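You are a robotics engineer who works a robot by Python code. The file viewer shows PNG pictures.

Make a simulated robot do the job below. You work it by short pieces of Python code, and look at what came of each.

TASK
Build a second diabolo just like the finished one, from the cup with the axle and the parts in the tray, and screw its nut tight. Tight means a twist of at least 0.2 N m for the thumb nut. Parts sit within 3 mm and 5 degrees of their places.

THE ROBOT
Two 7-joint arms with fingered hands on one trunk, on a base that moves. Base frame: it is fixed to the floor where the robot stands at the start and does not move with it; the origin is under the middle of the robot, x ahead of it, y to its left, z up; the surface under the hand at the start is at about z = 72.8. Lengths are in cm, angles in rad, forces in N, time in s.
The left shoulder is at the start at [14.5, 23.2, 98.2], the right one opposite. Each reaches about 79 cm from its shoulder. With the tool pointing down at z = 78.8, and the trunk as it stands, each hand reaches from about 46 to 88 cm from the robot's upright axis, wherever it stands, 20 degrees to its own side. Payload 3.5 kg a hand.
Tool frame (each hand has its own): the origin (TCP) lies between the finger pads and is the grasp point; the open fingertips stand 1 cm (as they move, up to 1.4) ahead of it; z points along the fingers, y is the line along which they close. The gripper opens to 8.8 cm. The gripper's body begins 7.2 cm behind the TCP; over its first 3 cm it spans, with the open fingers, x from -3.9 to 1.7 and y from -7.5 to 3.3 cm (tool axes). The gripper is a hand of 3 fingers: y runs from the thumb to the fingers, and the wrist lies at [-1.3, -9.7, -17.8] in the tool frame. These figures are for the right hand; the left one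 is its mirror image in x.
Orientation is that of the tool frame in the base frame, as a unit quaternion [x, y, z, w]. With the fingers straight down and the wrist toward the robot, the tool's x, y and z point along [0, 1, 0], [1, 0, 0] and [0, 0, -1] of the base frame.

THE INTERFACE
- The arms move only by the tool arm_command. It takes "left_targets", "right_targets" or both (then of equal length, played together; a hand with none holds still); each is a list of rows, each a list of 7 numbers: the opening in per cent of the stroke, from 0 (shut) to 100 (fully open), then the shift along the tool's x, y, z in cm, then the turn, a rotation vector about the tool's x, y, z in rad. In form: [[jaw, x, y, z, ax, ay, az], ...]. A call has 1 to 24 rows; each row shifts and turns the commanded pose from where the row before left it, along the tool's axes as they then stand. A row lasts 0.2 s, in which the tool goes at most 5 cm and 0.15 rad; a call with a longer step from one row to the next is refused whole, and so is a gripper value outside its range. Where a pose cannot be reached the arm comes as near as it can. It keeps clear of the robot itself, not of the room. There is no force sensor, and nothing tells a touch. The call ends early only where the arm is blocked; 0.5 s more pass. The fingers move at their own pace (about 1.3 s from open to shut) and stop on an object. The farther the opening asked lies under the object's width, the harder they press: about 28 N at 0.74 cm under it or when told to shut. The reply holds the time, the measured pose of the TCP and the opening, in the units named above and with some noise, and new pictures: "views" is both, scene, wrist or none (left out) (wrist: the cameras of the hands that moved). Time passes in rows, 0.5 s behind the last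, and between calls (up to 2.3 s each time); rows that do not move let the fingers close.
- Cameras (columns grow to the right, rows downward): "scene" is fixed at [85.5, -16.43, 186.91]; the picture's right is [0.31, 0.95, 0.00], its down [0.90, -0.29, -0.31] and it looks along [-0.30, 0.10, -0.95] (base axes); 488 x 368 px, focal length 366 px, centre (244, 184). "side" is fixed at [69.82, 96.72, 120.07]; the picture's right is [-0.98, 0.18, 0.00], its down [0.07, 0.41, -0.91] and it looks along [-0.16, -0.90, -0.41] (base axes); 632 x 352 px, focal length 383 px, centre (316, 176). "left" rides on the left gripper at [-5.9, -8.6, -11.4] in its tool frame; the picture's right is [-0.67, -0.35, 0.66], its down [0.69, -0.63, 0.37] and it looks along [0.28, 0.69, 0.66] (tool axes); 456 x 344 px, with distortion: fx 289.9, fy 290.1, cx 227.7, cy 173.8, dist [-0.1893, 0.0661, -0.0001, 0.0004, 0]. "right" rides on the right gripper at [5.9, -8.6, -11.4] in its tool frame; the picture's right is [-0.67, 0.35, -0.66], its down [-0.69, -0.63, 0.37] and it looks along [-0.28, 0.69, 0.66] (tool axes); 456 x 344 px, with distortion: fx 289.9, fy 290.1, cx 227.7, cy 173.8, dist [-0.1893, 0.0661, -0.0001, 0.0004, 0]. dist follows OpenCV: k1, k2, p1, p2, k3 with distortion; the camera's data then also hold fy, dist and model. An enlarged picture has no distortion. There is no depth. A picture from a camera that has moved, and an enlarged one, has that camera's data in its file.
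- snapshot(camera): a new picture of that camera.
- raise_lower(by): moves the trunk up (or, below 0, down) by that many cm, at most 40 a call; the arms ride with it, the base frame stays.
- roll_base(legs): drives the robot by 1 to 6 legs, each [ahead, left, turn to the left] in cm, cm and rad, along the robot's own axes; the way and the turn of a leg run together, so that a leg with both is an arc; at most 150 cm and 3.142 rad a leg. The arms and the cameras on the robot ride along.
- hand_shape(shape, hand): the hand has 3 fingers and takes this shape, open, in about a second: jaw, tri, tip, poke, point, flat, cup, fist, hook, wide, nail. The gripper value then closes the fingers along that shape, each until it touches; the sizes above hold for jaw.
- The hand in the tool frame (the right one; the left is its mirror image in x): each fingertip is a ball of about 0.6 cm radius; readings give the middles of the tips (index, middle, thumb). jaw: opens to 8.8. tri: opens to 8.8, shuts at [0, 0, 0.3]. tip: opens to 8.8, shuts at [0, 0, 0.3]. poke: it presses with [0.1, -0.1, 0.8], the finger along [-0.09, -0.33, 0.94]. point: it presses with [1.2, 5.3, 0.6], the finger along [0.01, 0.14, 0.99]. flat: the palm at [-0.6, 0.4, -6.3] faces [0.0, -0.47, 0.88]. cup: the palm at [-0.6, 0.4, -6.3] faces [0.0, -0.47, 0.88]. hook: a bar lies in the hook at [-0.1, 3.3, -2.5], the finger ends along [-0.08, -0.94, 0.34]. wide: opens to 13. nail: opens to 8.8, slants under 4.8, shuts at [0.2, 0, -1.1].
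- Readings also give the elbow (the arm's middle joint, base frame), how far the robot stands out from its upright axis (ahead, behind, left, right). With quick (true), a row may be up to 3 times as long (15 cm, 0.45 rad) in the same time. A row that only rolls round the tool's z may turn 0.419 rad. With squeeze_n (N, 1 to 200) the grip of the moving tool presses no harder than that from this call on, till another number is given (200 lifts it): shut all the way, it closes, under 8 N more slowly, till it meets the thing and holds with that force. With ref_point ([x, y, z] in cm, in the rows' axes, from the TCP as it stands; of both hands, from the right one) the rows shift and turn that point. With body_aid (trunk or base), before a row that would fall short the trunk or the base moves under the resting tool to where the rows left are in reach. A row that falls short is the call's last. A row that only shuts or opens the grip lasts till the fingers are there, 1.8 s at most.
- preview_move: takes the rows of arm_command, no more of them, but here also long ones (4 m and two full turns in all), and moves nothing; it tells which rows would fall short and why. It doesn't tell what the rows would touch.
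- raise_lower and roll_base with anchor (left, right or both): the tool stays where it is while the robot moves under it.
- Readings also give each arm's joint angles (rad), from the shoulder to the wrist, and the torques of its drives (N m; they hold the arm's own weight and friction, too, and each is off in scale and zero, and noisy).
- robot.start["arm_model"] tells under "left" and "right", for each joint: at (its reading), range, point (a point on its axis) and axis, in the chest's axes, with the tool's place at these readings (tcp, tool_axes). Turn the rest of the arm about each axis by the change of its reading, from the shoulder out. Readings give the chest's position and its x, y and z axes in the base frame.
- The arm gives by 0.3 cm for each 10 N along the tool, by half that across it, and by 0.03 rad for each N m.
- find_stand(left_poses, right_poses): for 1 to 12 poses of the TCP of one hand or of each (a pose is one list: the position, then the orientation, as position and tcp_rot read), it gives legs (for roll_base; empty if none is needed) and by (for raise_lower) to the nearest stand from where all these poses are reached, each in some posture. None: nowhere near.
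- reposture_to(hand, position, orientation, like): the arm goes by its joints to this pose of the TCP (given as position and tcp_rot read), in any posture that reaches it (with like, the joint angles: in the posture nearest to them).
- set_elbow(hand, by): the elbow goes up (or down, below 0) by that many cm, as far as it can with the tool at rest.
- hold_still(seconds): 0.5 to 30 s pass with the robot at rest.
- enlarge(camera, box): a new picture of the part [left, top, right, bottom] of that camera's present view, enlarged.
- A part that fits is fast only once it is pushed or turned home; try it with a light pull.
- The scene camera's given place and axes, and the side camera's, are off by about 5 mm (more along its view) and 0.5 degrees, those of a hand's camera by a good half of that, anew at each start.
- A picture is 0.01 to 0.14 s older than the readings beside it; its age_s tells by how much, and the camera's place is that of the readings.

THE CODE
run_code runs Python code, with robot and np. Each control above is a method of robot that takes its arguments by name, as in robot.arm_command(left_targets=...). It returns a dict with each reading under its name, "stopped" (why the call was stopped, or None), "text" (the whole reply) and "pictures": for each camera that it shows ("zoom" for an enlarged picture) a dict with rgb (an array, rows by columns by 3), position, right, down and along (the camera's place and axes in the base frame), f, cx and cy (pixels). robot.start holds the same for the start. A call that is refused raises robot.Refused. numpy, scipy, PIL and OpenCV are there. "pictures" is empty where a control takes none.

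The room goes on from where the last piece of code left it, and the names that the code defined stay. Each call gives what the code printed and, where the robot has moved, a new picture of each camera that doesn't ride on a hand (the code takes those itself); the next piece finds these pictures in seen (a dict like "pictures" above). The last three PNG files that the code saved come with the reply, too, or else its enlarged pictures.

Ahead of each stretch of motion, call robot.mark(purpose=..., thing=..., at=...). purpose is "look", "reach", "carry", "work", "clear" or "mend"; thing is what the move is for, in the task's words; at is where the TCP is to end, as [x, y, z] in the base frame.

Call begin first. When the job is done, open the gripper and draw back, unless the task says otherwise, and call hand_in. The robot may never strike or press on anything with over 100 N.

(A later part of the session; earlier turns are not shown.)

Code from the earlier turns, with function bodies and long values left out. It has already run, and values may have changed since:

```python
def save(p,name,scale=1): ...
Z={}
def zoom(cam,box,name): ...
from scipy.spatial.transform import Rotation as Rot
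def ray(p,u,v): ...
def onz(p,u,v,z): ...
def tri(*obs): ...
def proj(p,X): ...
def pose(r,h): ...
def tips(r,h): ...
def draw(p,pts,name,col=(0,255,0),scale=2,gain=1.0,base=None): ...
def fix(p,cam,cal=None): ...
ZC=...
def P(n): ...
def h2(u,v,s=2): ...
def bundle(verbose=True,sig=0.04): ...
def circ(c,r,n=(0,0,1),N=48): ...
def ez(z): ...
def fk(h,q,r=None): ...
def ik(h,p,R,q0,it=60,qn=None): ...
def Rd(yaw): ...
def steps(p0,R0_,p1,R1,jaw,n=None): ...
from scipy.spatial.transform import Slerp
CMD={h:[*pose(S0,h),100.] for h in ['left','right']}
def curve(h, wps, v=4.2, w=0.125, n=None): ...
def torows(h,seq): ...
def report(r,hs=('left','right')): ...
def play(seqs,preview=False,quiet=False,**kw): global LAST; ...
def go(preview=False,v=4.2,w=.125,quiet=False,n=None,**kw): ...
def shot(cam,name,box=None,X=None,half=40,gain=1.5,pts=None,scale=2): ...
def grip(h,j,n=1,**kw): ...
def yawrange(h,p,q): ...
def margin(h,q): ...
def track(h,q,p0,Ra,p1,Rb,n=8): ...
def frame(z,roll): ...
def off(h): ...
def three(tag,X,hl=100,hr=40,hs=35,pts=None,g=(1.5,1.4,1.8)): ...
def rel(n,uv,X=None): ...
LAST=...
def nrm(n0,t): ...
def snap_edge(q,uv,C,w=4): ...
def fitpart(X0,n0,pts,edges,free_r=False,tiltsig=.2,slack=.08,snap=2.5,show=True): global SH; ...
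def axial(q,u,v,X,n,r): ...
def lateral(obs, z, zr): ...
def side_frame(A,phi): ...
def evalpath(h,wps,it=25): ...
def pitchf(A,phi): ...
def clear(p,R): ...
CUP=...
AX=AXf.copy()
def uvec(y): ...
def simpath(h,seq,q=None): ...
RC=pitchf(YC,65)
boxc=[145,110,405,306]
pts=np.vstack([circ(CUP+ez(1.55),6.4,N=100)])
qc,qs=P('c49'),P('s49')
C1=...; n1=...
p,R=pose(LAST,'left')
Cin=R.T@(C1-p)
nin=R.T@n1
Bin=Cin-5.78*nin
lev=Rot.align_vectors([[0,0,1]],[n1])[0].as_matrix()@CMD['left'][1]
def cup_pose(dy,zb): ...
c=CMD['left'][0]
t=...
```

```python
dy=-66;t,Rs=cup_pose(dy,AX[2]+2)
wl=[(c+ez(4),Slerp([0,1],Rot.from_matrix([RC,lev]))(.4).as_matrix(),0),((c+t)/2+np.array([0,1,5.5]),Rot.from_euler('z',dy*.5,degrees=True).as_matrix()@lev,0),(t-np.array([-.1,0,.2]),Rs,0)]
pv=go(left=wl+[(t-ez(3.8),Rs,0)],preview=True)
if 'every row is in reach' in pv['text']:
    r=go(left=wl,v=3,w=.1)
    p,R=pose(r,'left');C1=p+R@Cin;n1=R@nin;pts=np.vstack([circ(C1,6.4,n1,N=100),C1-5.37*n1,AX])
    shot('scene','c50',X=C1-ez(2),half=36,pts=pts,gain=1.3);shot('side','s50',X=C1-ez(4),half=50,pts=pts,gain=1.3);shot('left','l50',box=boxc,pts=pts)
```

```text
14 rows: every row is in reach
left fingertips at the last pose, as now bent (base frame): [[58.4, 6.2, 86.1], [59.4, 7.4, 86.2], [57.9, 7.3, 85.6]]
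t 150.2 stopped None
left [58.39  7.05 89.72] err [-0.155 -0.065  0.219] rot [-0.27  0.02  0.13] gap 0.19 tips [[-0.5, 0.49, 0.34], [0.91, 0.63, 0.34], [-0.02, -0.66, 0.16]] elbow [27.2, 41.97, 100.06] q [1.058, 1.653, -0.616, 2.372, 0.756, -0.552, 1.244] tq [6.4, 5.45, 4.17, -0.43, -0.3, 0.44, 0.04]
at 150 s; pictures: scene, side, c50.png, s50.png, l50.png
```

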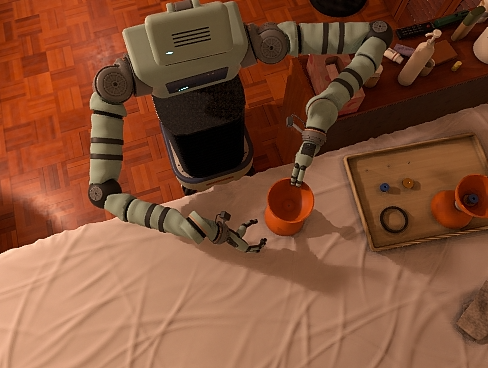

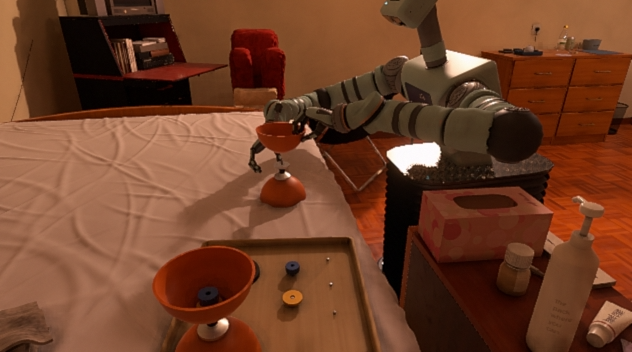

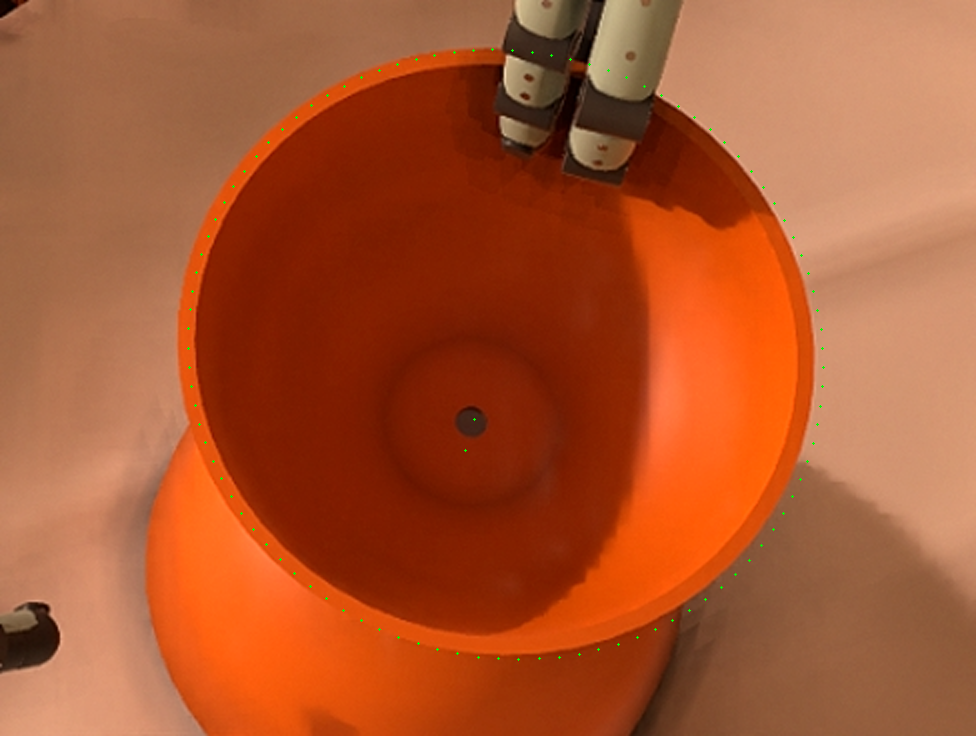

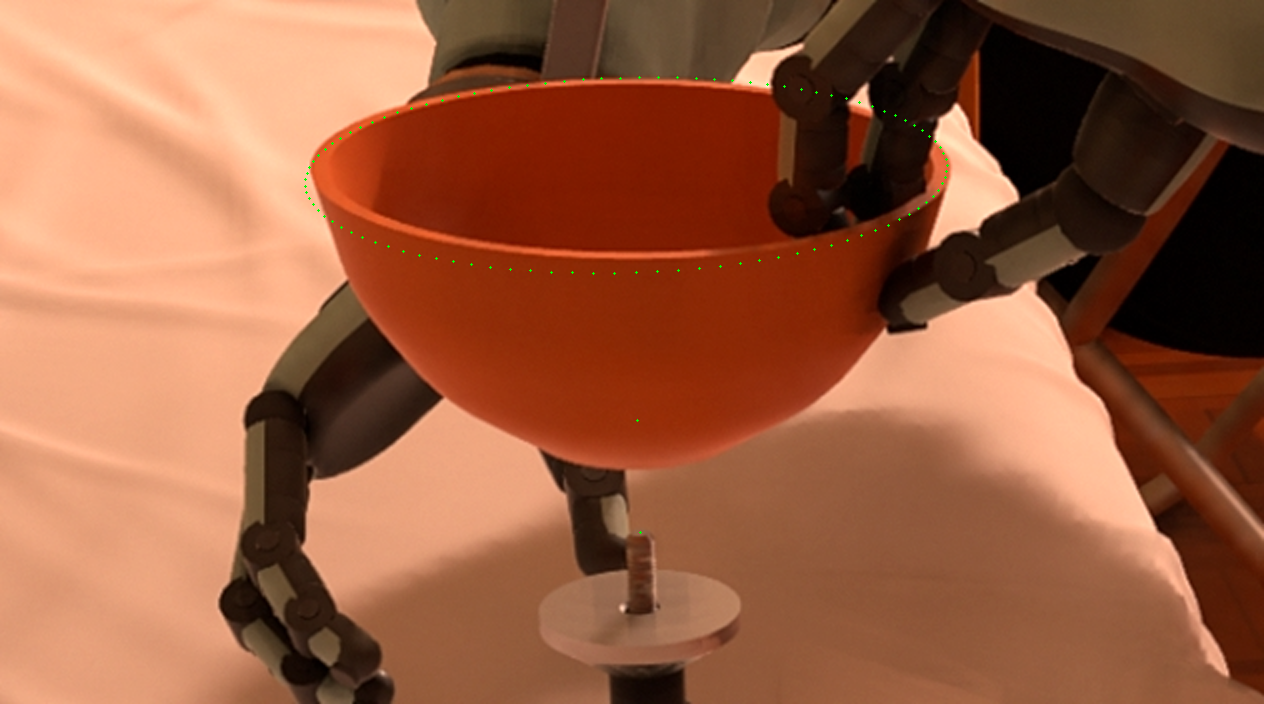

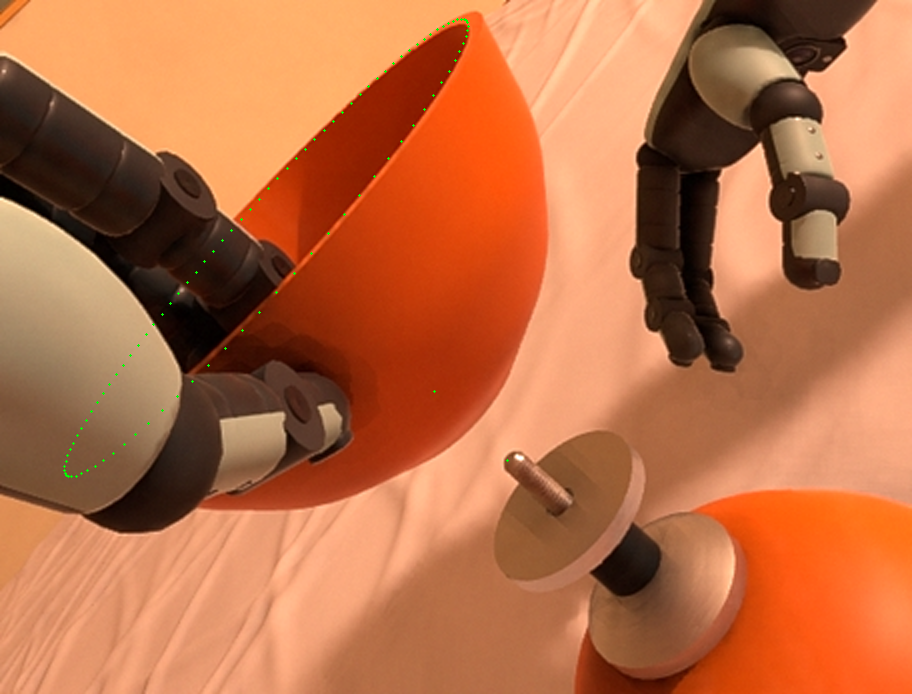

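```python
qc,qs=P('c50'),P('s50')
C1,n1=fitpart(C1,n1,[(qc,-5.37,471,422)],[(qc,6.4,0,[(440,51),(330,87),(235,172),(190,270),(179,340),(195,430),(250,533),(350,612),(520,655),(650,625),(760,535),(814,370),(790,235),(720,140)]),(qs,6.4,0,[(640,78),(500,88),(400,111),(330,143),(311,168),(450,243),(620,259),(760,251),(880,225),(948,165),(740,82)])],slack=.02,tiltsig=1)
Bw=C1-5.78*n1;print('bottom-axle',Bw-AX,n1,np.degrees(np.arccos(n1[2])))
print('axle check',lateral([(qs,(641,540),tuple(proj(qs,Bw)[0]*2+.5)),(P('l50'),(514,458),tuple(proj(P('l50'),Bw)[0]*2+.5))],0,0))
```

```text
res [ 0.02 -0.03 -0.   -0.    0.    0.    0.02  0.02  0.01  0.02  0.02 -0.   -0.    0.01  0.01  0.    0.09 -0.01 -0.    0.    0.01 -0.01 -0.02  0.07
  0.07  0.    0.01] k -0.0 shifts [[-0.01, 0.0, -0.0], [0.01, -0.0, 0.0]]
bottom-axle [ 0.001 -0.143  2.101] [-0.031 -0.018  0.999] 2.0629047577456134
dirs [[1.0, -0.07], [0.31, 0.95]] b [0.023 0.02 ] res [-0. -0.]
axle check [0.024 0.013]
at 150 s; pictures: none, as the robot has not moved
```

```python
p,R=pose(LAST,'left');Bin=R.T@(Bw-p);nin=R.T@n1
rot=Rot.align_vectors([[0,0,1]],[n1])[0].as_matrix();d=(AX+ez(.35)-Bw)+(rot@(p-Bw)-(p-Bw));Rn=rot@CMD['left'][1];c=CMD['left'][0]+d;want=p+d
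r=go(left=[(c+ez(.8),Rn,0),(c,Rn,0)],v=.7);print(pose(r,'left')[0]-want)
p,R=pose(r,'left');Bw=p+R@Bin;n1=R@nin;print(Bw-AX)
pts=np.vstack([circ(Bw+5.78*n1,6.4,n1,N=100),AX])
shot('scene','c51z',X=AX,half=12,pts=np.vstack([AX,AX+ez(.75)]),gain=2);shot('side','s51',X=AX+ez(2),half=50,pts=pts,gain=1.3);shot('right','r51',box=[0,130,150,290],gain=1.4)
Z['c51']=robot.enlarge(camera='scene',box=[254,173,326,228])['pictures']['zoom'];ZC['c51']='scene'
```

```text
t 151.3 stopped None
left [58.58  7.41 88.04] err [-0.097  0.074  0.204] rot [-0.13  0.35  0.09] gap 0.18 tips [[-0.06, 0.5, 0.27], [1.02, 0.33, 0.13], [-0.02, -0.66, 0.16]] elbow [27.17, 42.14, 99.38] q [1.025, 1.635, -0.628, 2.349, 0.74, -0.52, 1.237] tq [6.53, 5.91, 3.88, -0.1, -0.25, 0.37, 0.06]
[ 0.058  0.138 -0.015]
[0.03  0.144 0.301]
at 151 s; pictures: scene, side, c51z.png, s51.png, r51.png
```

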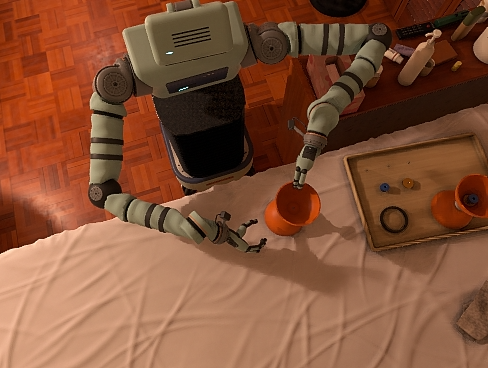

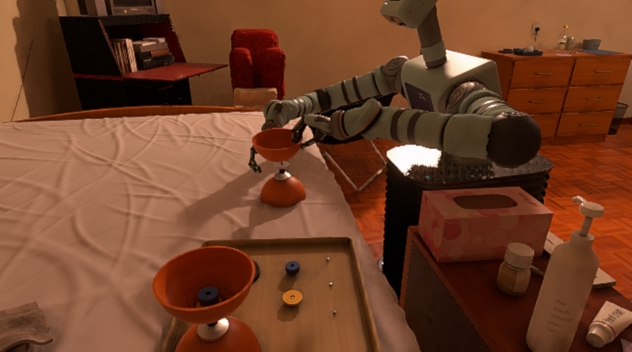

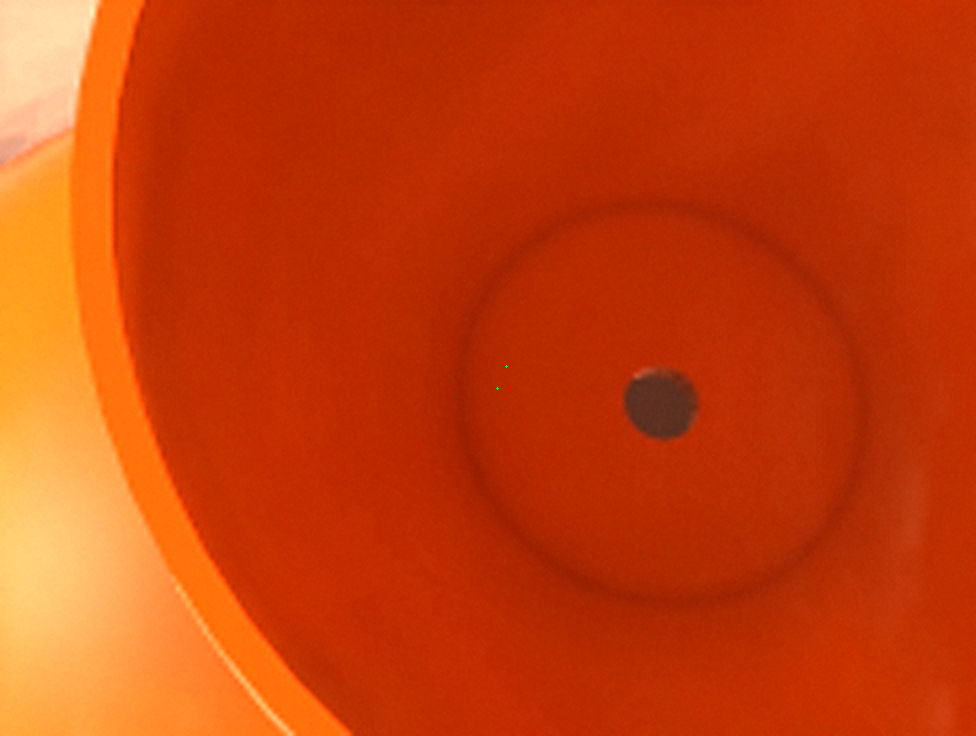

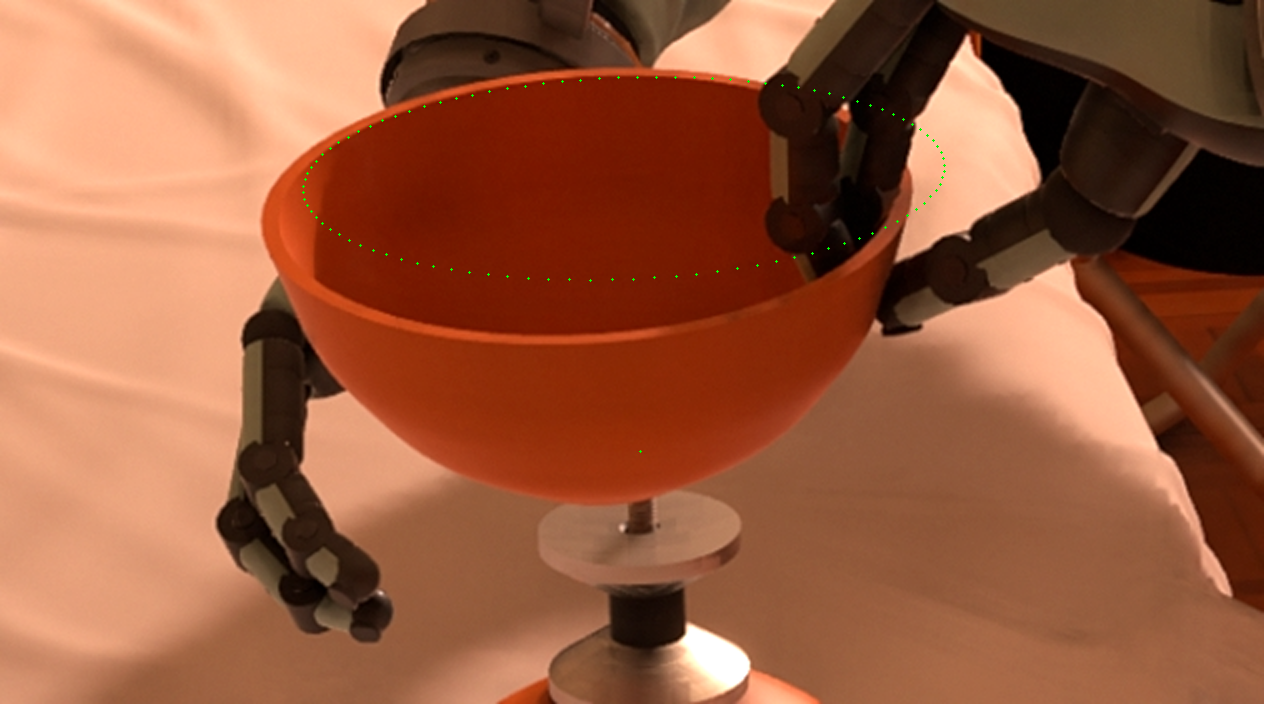

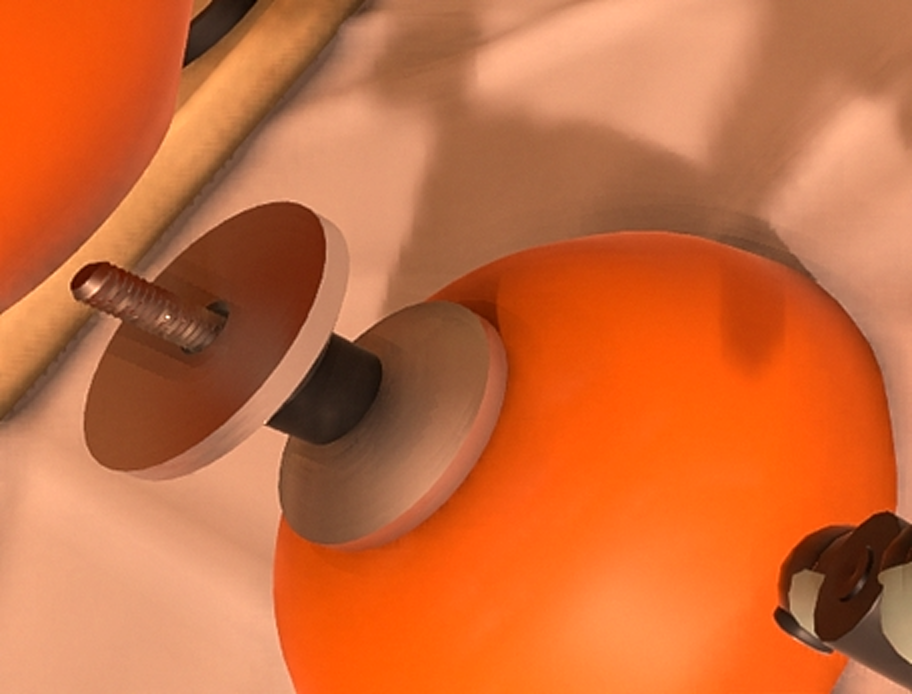

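```python
r=robot.snapshot(camera='left');print({k:r[k] for k in r if k in('time','left_fingertips','left_finger_gap','left_position')})
draw(P('c51'),None,'c51.png',gain=1.3)
shot('scene','c52',box=[260,176,332,231],gain=1.3);shot('side','s52',X=AX+ez(2),half=50,gain=1.3);shot('left','l52',box=boxc)
```

```text
{}
at 151 s; pictures: c52.png, s52.png, l52.png
```

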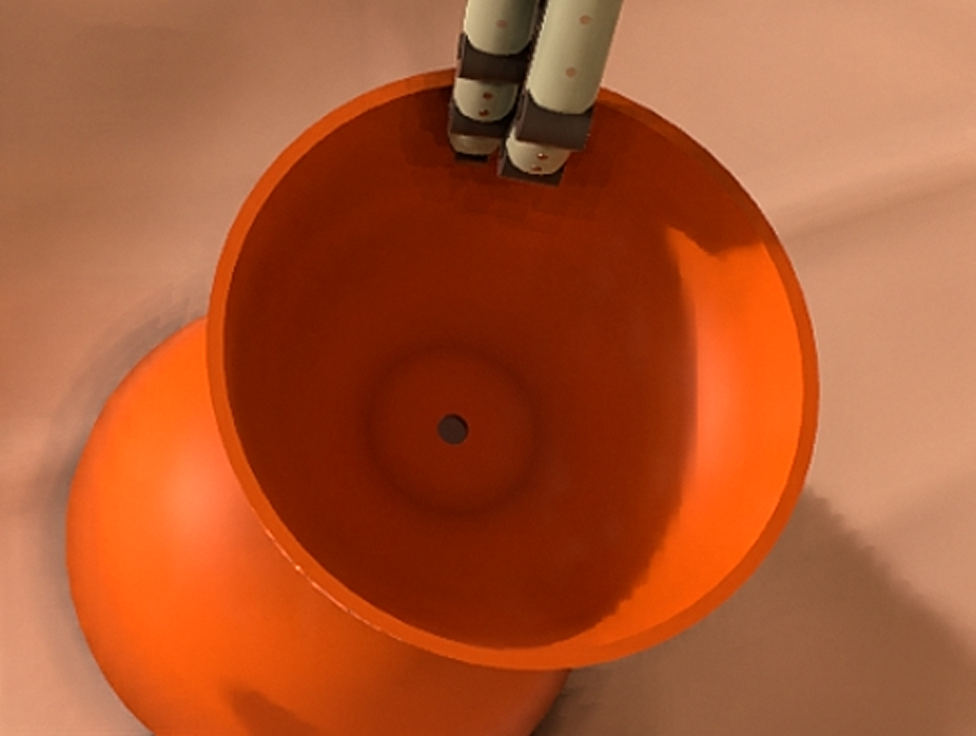

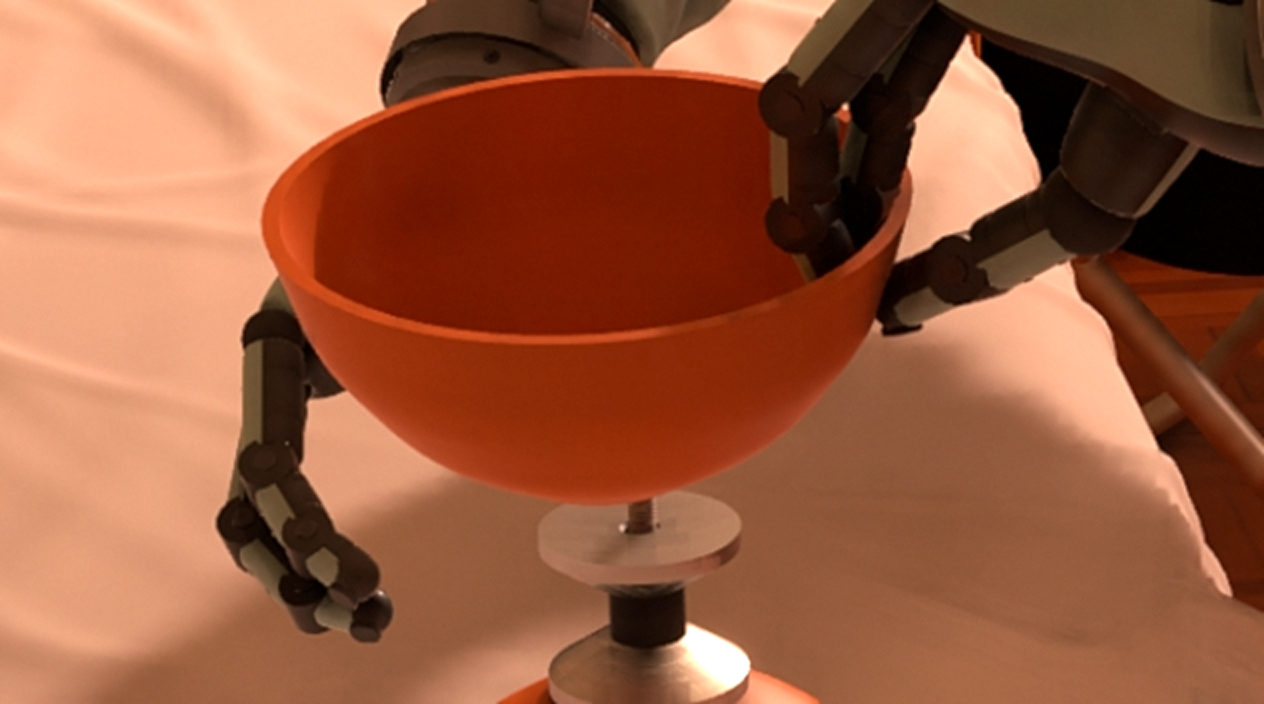

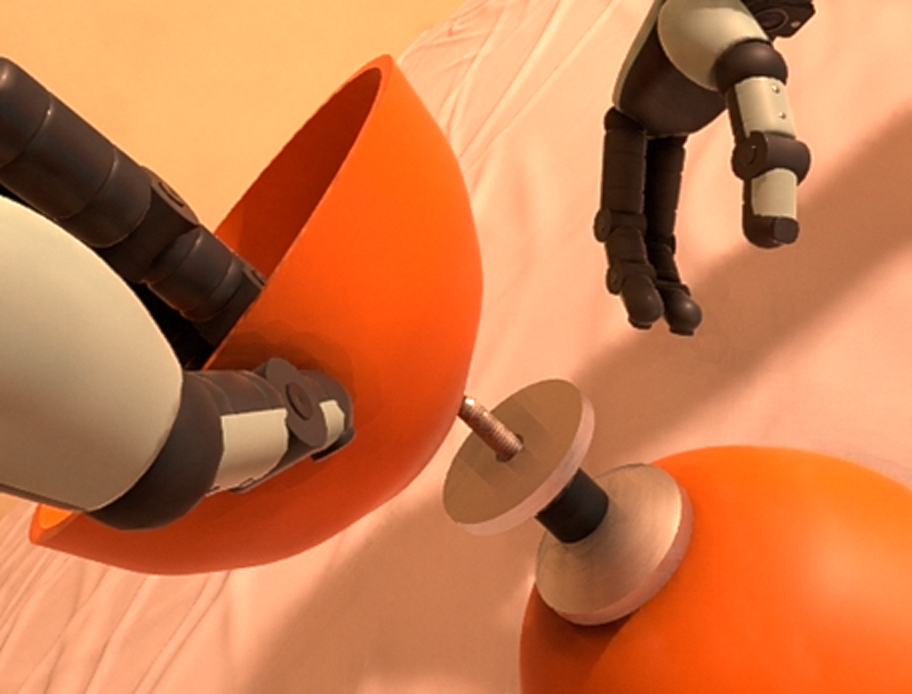

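```python
qc,qs=P('c52'),P('s52')
C1,n1=fitpart(Bw+5.78*n1+np.array([.7,1.5,0]),[0,.08,1],[(qc,-5.37,453,429)],[(qc,6.4,0,[(420,74),(330,112),(250,190),(207,330),(225,440),(270,535),(380,630),(545,669),(680,635),(775,545),(819,390),(795,270),(720,165),(640,107)]),(qs,6.4,0,[(630,68),(500,81),(400,108),(300,160),(262,220),(400,328),(560,345),(700,331),(820,290),(912,185),(730,75)])],slack=.02,tiltsig=1)
Bw=C1-5.78*n1;print('bottom-axle',Bw-AX,n1,np.degrees(np.arccos(n1[2])))
t=tips(LAST,'left')-C1;print('tip depth',t@n1,'radius',np.linalg.norm(t-np.outer(t@n1,n1),axis=1))
p,R=pose(LAST,'left');Bin=R.T@(Bw-p);nin=R.T@n1
rot=Rot.align_vectors([[0,0,1]],[n1])[0].as_matrix();d=(AX+ez(.3)-Bw)+(rot@(p-Bw)-(p-Bw));Rn=rot@CMD['left'][1];c=CMD['left'][0]+d;want=p+d
o,q=simpath('left',curve('left',[(c,Rn,0),(c-ez(2),Rn,0)]));print(d,o,q)
```

```text
res [-0.01 -0.01 -0.01 -0.    0.01 -0.01  0.01  0.03 -0.03  0.01  0.01  0.01 -0.    0.    0.    0.   -0.01 -0.02  0.15 -0.01  0.   -0.   -0.01 -0.01
  0.06  0.    0.01] k 0.0 shifts [[-0.01, 0.0, 0.0], [0.01, -0.0, -0.0]]
bottom-axle [0.728 1.145 0.382] [0.034 0.103 0.994] 6.208757951292237
tip depth [-1.428 -1.317 -1.971] radius [5.273 5.237 6.229]
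[-0.875 -1.587 -0.051] [([28.0, 42.0, 98.0], 0.15, 0.0), ([29.0, 41.0, 98.0], 0.12, 0.0), ([29.0, 41.0, 96.0], 0.12, 0.0)] [ 1.03   1.519 -0.666  2.39   0.691 -0.711  1.209]
at 151 s; pictures: none, as the robot has not moved
```

```python
robot.mark(purpose='mend',thing='cup from the tray',at=list(want))
c0,R0c=CMD['left'][:2];Rm=Slerp([0,1],Rot.from_matrix([R0c,Rn]))(.55).as_matrix()
r=go(left=[(c0+(c-c0)*.6+ez(.35),Rm,0),(c,Rn,0)],v=.6,w=.04);print(pose(r,'left')[0]-want)
p,R=pose(r,'left');Bw=p+R@Bin;n1=R@nin;print(Bw-AX)
pts=np.vstack([circ(Bw+5.78*n1,6.4,n1,N=100),AX])
shot('scene','c53z',X=AX,half=12,pts=np.vstack([AX,AX+ez(.75)]),gain=2);shot('side','s53',X=AX+ez(2),half=50,pts=pts,gain=1.3);shot('scene','c53',box=[254,173,326,228],pts=pts,gain=1.3)
```

```text
t 152.8 stopped None
left [57.74  5.76 88.03] err [-0.062  0.01   0.245] rot [-0.18  0.04  0.18] gap 0.24 tips [[-0.5, 0.35, 0.24], [0.93, 0.52, 0.2], [-0.03, -0.65, 0.13]] elbow [28.57, 41.33, 98.59] q [1.11, 1.58, -0.667, 2.414, 0.784, -0.719, 1.22] tq [6.83, 6.12, 3.52, -0.29, -0.4, 0.36, 0.03]
[ 0.035 -0.063  0.041]
[ 0.06  -0.061  0.371]
at 153 s; pictures: scene, side, c53z.png, s53.png, c53.png
```

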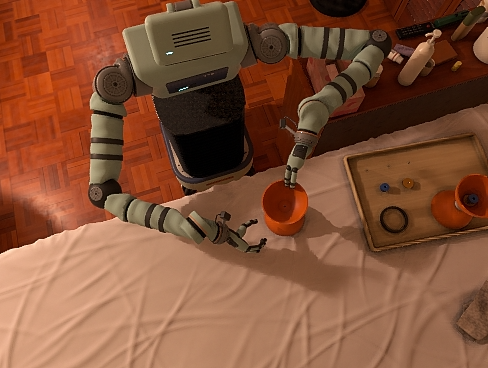

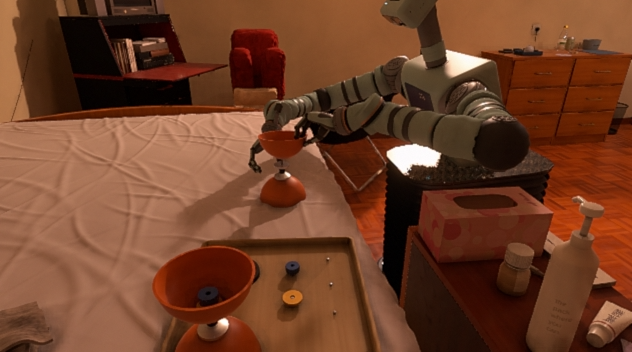

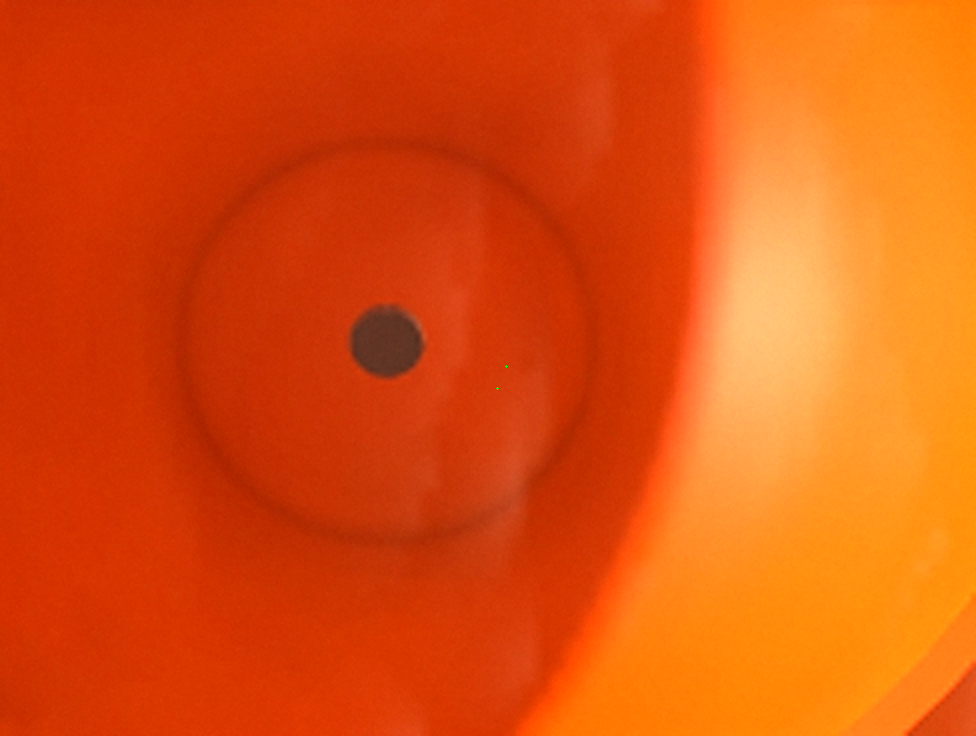

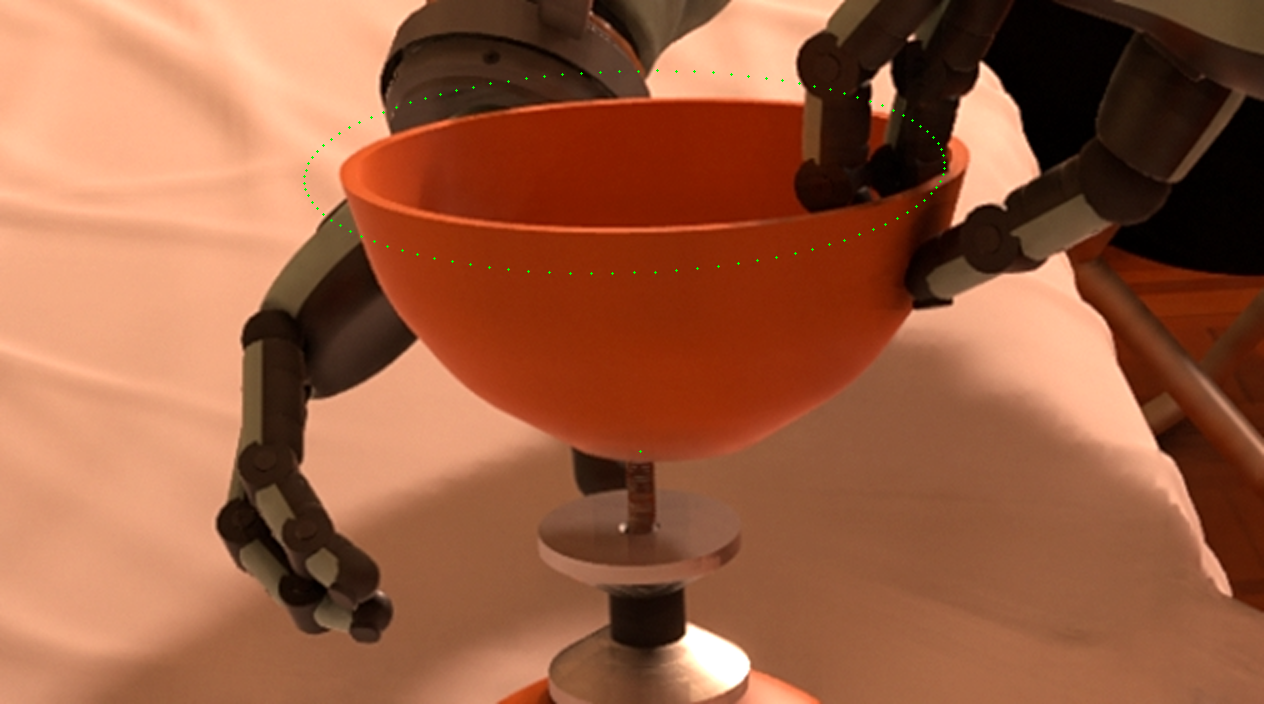

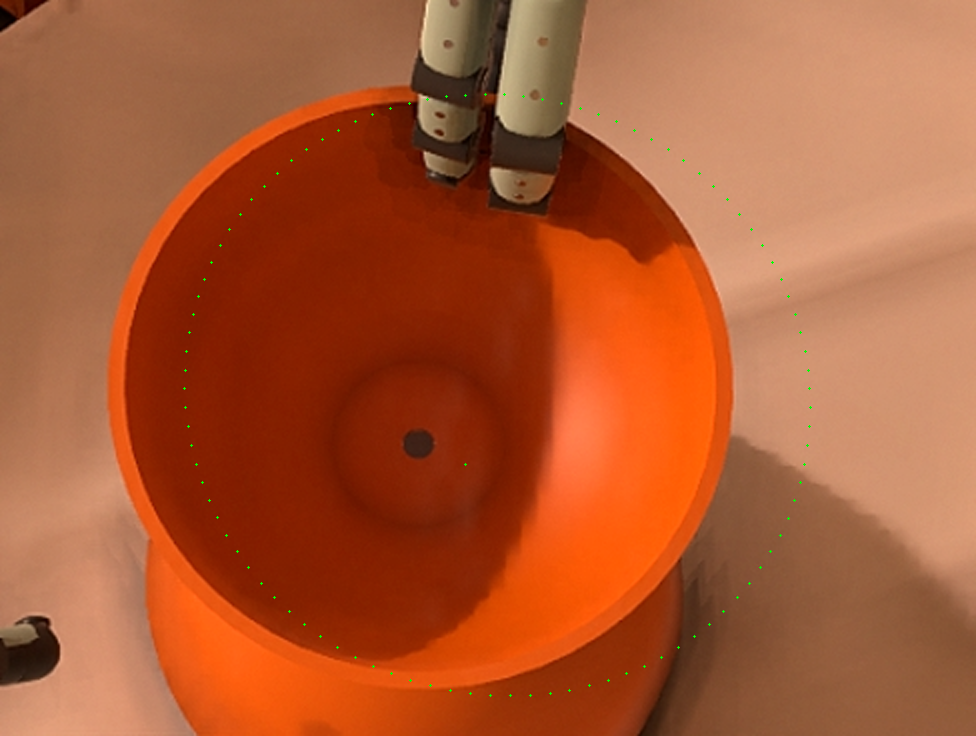

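```python
qc,qs=P('c53'),P('s53')
C1,n1=fitpart(Bw+5.78*n1+np.array([-.7,-1.5,0]),[-.03,-.1,1],[(qc,-5.37,418,444)],[(qc,6.4,0,[(390,87),(280,118),(190,185),(130,275),(108,385),(135,505),(200,605),(310,672),(430,688),(560,660),(670,575),(733,390),(705,260),(640,168)]),(qs,6.4,0,[(690,98),(560,103),(440,122),(360,150),(340,175),(450,222),(620,234),(760,226),(900,200),(969,155),(790,102)])],slack=.02,tiltsig=1)
Bw=C1-5.78*n1;print('bottom-axle',Bw-AX,n1,np.degrees(np.arccos(n1[2])))
t=tips(LAST,'left')-C1;print('tip depth',t@n1,'radius',np.linalg.norm(t-np.outer(t@n1,n1),axis=1))
p,R=pose(LAST,'left');Bin=R.T@(Bw-p);nin=R.T@n1;print(Bin,nin)
```

```text
res [ 0.   -0.01 -0.01 -0.01 -0.01  0.    0.01  0.01  0.    0.   -0.   -0.    0.    0.    0.01 -0.    0.02 -0.02 -0.02  0.    0.01 -0.01 -0.   -0.
  0.1   0.    0.03] k 0.0 shifts [[-0.01, 0.0, 0.0], [0.01, -0.0, -0.0]]
bottom-axle [-0.623 -0.858  0.006] [-0.013 -0.106  0.994] 6.111734831560097
tip depth [-1.365 -1.245 -1.879] radius [5.331 5.221 6.156]
[0.254 1.952 6.932] [-0.009  0.598 -0.802]
at 153 s; pictures: none, as the robot has not moved
```

```python
d=AX+ez(.3)-Bw;c0,Rn=CMD['left'][:2];c=c0+d;want=p+d
r=play({'left':[(c0+d*[.15,.15,1]+ez(.1),Rn,0),(c0+d*[.6,.6,1]+ez(.1),Rn,0),(c,Rn,0)]});print(pose(r,'left')[0]-want)
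p,R=pose(r,'left');Bw=p+R@Bin;n1=R@nin;print(Bw-AX)
pts=np.vstack([circ(Bw+5.78*n1,6.4,n1,N=100),AX])
shot('scene','c54z',X=AX,half=12,pts=np.vstack([AX,AX+ez(.7)+n1*[.4,.4,0]]),gain=2);shot('side','s54',X=AX+ez(2),half=50,pts=pts,gain=1.3);shot('right','r54',box=[0,130,150,290],gain=1.4)
```

```text
t 153.8 stopped None
left [58.21  6.49 88.35] err [-0.215 -0.118  0.271] rot [-0.12  0.16  0.07] gap 0.24 tips [[-0.5, 0.35, 0.24], [0.93, 0.52, 0.2], [-0.03, -0.65, 0.13]] elbow [28.32, 41.56, 99.33] q [1.11, 1.604, -0.668, 2.389, 0.799, -0.67, 1.187] tq [6.31, 5.06, 3.99, -0.31, -0.38, 0.48, 0.07]
[-0.153 -0.128  0.026]
[-0.168 -0.131  0.313]
at 154 s; pictures: scene, side, c54z.png, s54.png, r54.png
```

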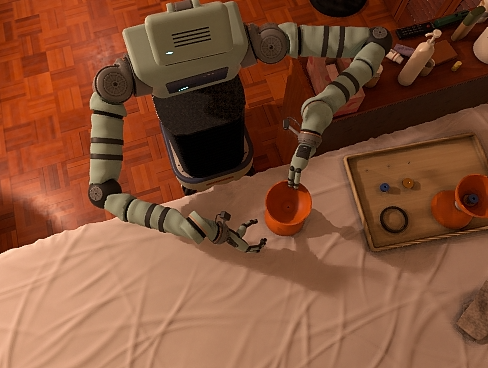

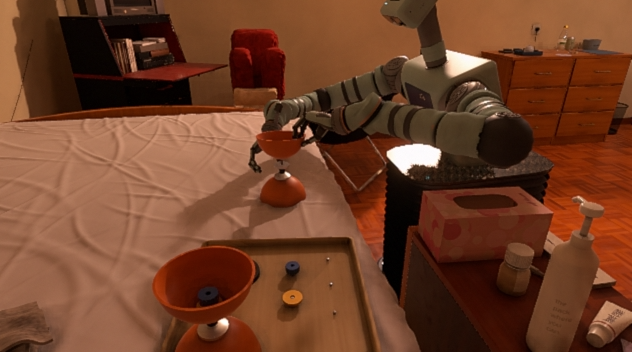

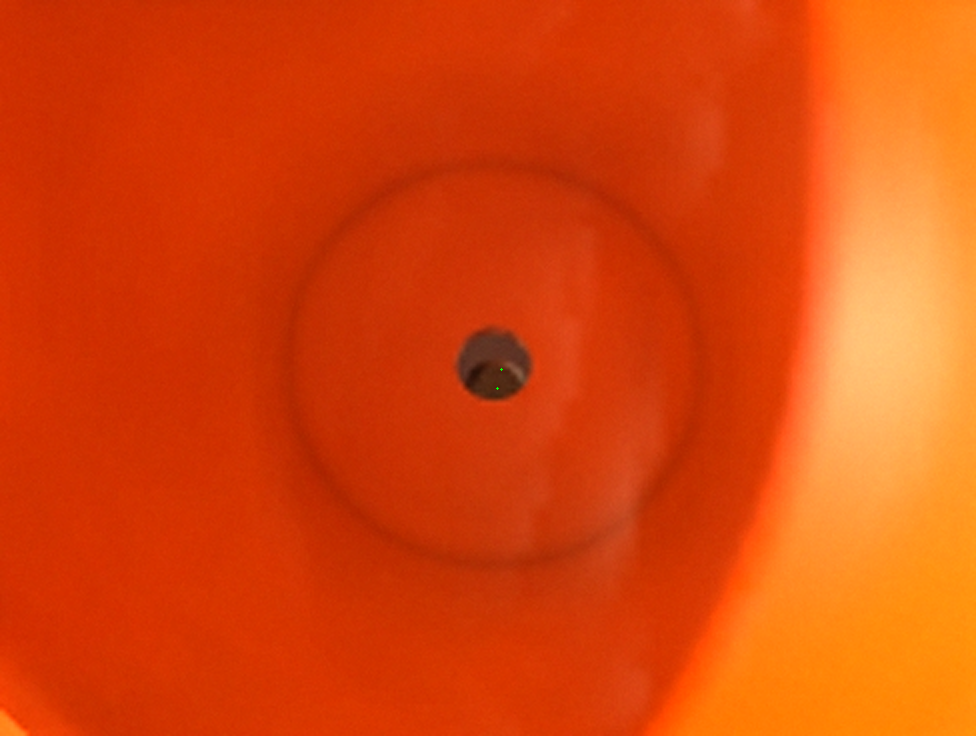

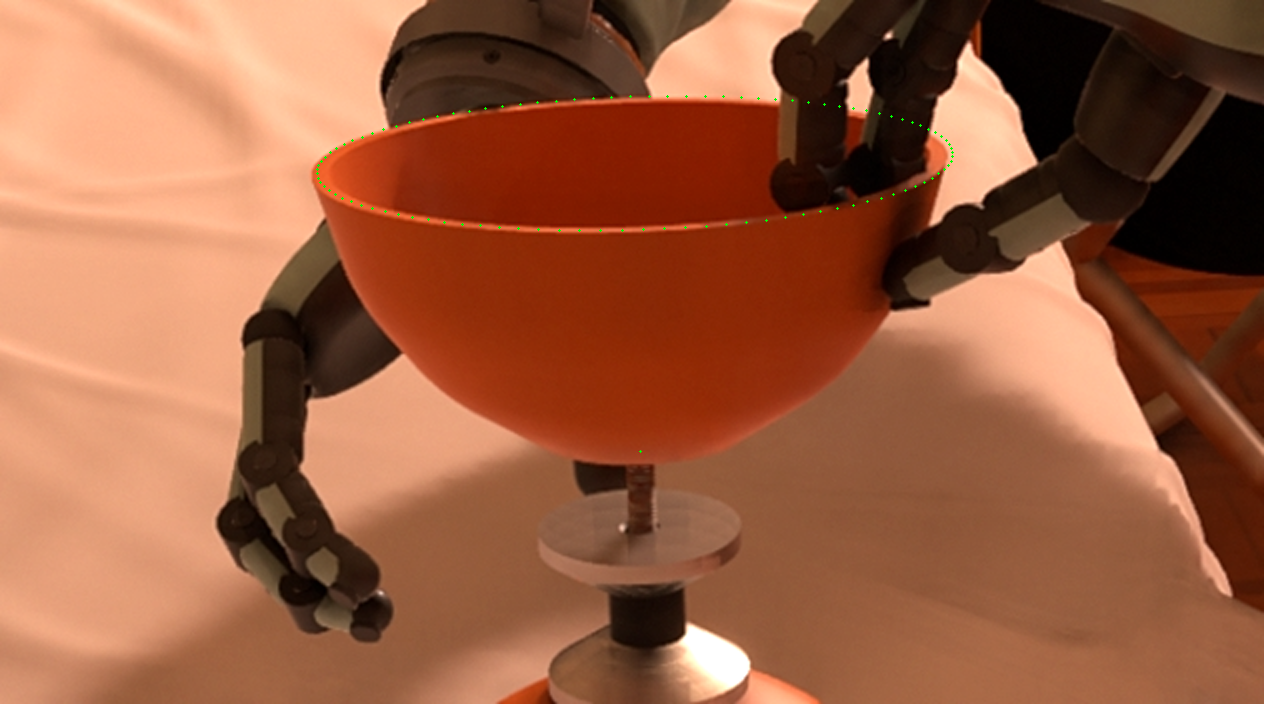

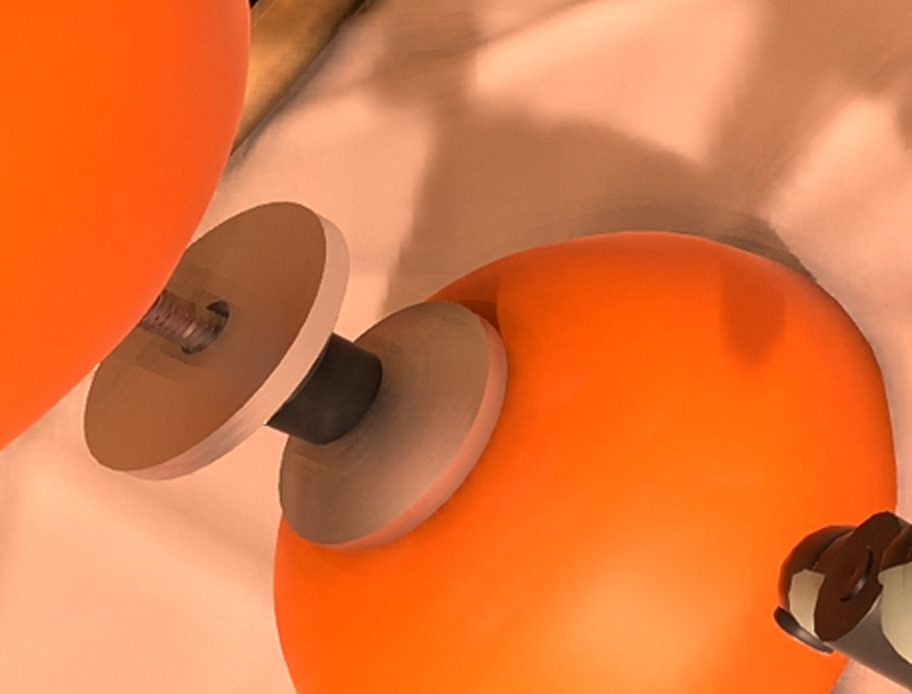

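```python
robot.mark(purpose='carry',thing='cup from the tray',at=[58.3,6.6,86.4])
c=CMD['left'][0]+np.array([.04,.03,0])
r=play({'left':[(c-ez(z),Rn,0) for z in (.15,.35,.6,.9,1.2)]})
shot('scene','c55z',X=AX,half=12,pts=np.vstack([AX]),gain=2);shot('side','s55',X=AX+ez(2),half=50,gain=1.3)
```

```text
t 155.3 stopped None
left [58.29  6.52 87.01] err [-0.175 -0.118  0.131] rot [-0.2   0.31  0.24] gap 0.13 tips [[-0.75, 0.39, 0.22], [0.97, 0.52, 0.29], [0.01, -0.73, 0.18]] elbow [28.33, 41.63, 98.41] q [1.068, 1.581, -0.665, 2.386, 0.744, -0.667, 1.199] tq [7.1, 5.57, 3.91, 0.43, -0.38, 0.38, 0.02]
at 155 s; pictures: scene, side, c55z.png, s55.png
```

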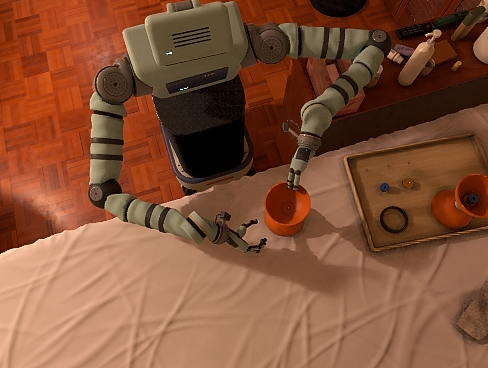

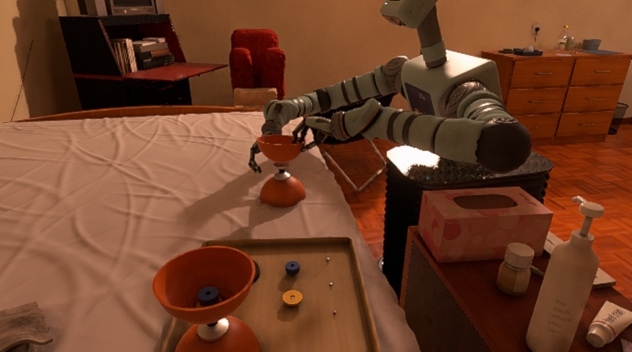

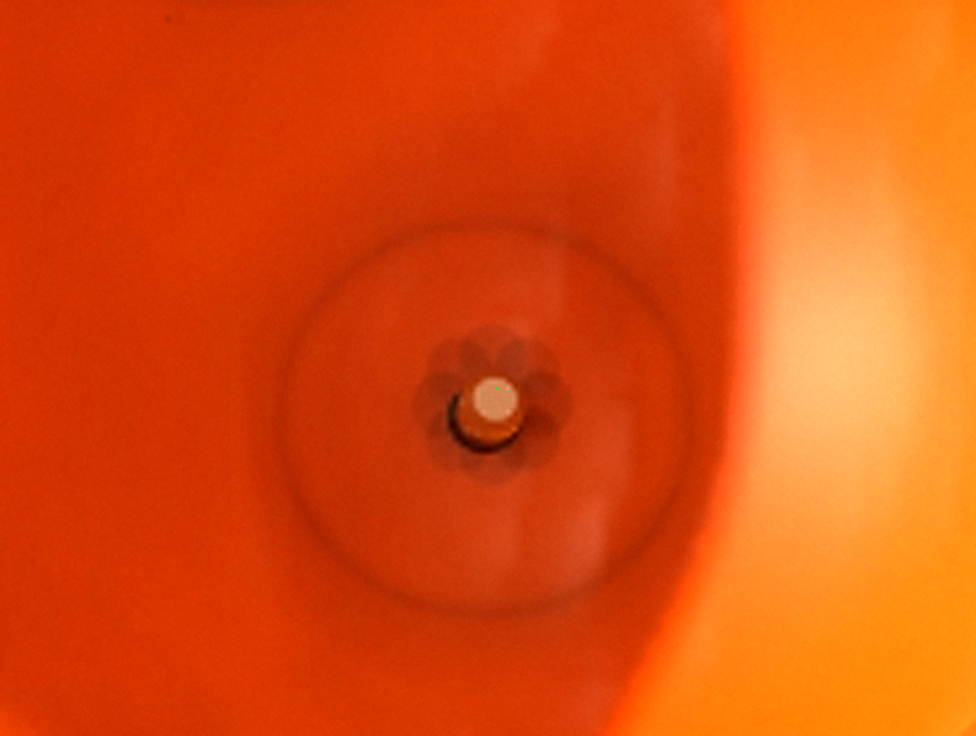

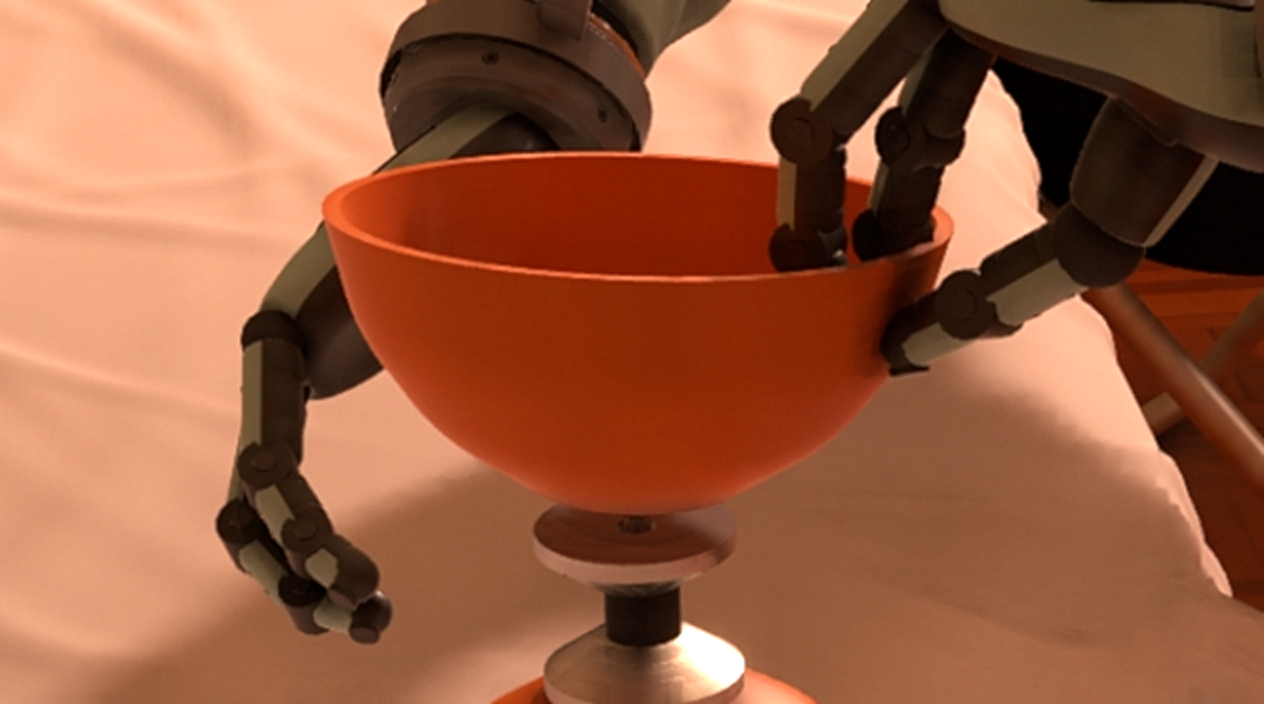

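```python
qc,qs=P('c55z'),P('s55')
C1,n1=fitpart(AX+ez(5),[-.05,-.1,1],[(qc,-5.37,485,417)],[(qs,6.4,0,[(590,152),(460,157),(370,176),(322,212),(420,263),(560,279),(700,281),(830,272),(920,255),(955,228),(720,159)])],slack=.02,tiltsig=1)
Bw=C1-5.78*n1;print('bottom-axle',Bw-AX,n1,np.degrees(np.arccos(n1[2])))
p,R=pose(LAST,'left');rot=Rot.from_rotvec(Rot.align_vectors([[0,0,1]],[n1])[0].as_rotvec()*.85).as_matrix()
d=ez(AX[2]-1.62-Bw[2])+(rot@(p-Bw)-(p-Bw));print(d)
c0,R0c=CMD['left'][:2];c=c0+d;Rn=rot@R0c
r=go(left=[(c,Rn,0)],v=.4,w=.035)
shot('scene','c56z',X=AX,half=12,pts=np.vstack([AX]),gain=2);shot('side','s56',X=AX+ez(1),half=50,gain=1.3);shot('right','r56',box=[0,130,150,290],gain=1.4)
```

```text
res [ 0.    0.   -0.01 -0.01 -0.02  0.   -0.05 -0.02  0.07  0.09 -0.02 -0.01  0.06] k 0.0 shifts [[-0.0, -0.0, 0.0], [0.0, 0.0, -0.0]]
bottom-axle [ 0.17  -0.068 -0.804] [-0.072 -0.122  0.99 ] 8.137728305477514
[ 0.274  0.461 -0.811]
t 156.7 stopped None
left [58.46  7.08 86.26] err [-0.279 -0.018  0.192] rot [ 0.11  0.02 -0.03] gap 0.25 tips [[-0.32, 0.36, 0.24], [0.83, 0.44, 0.2], [0.08, -0.74, 0.23]] elbow [27.56, 41.87, 98.24] q [0.998, 1.593, -0.641, 2.34, 0.723, -0.538, 1.225] tq [6.34, 5.65, 4.29, 0.28, -0.37, 0.37, 0.04]
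at 157 s; pictures: scene, side, c56z.png, s56.png, r56.png
```

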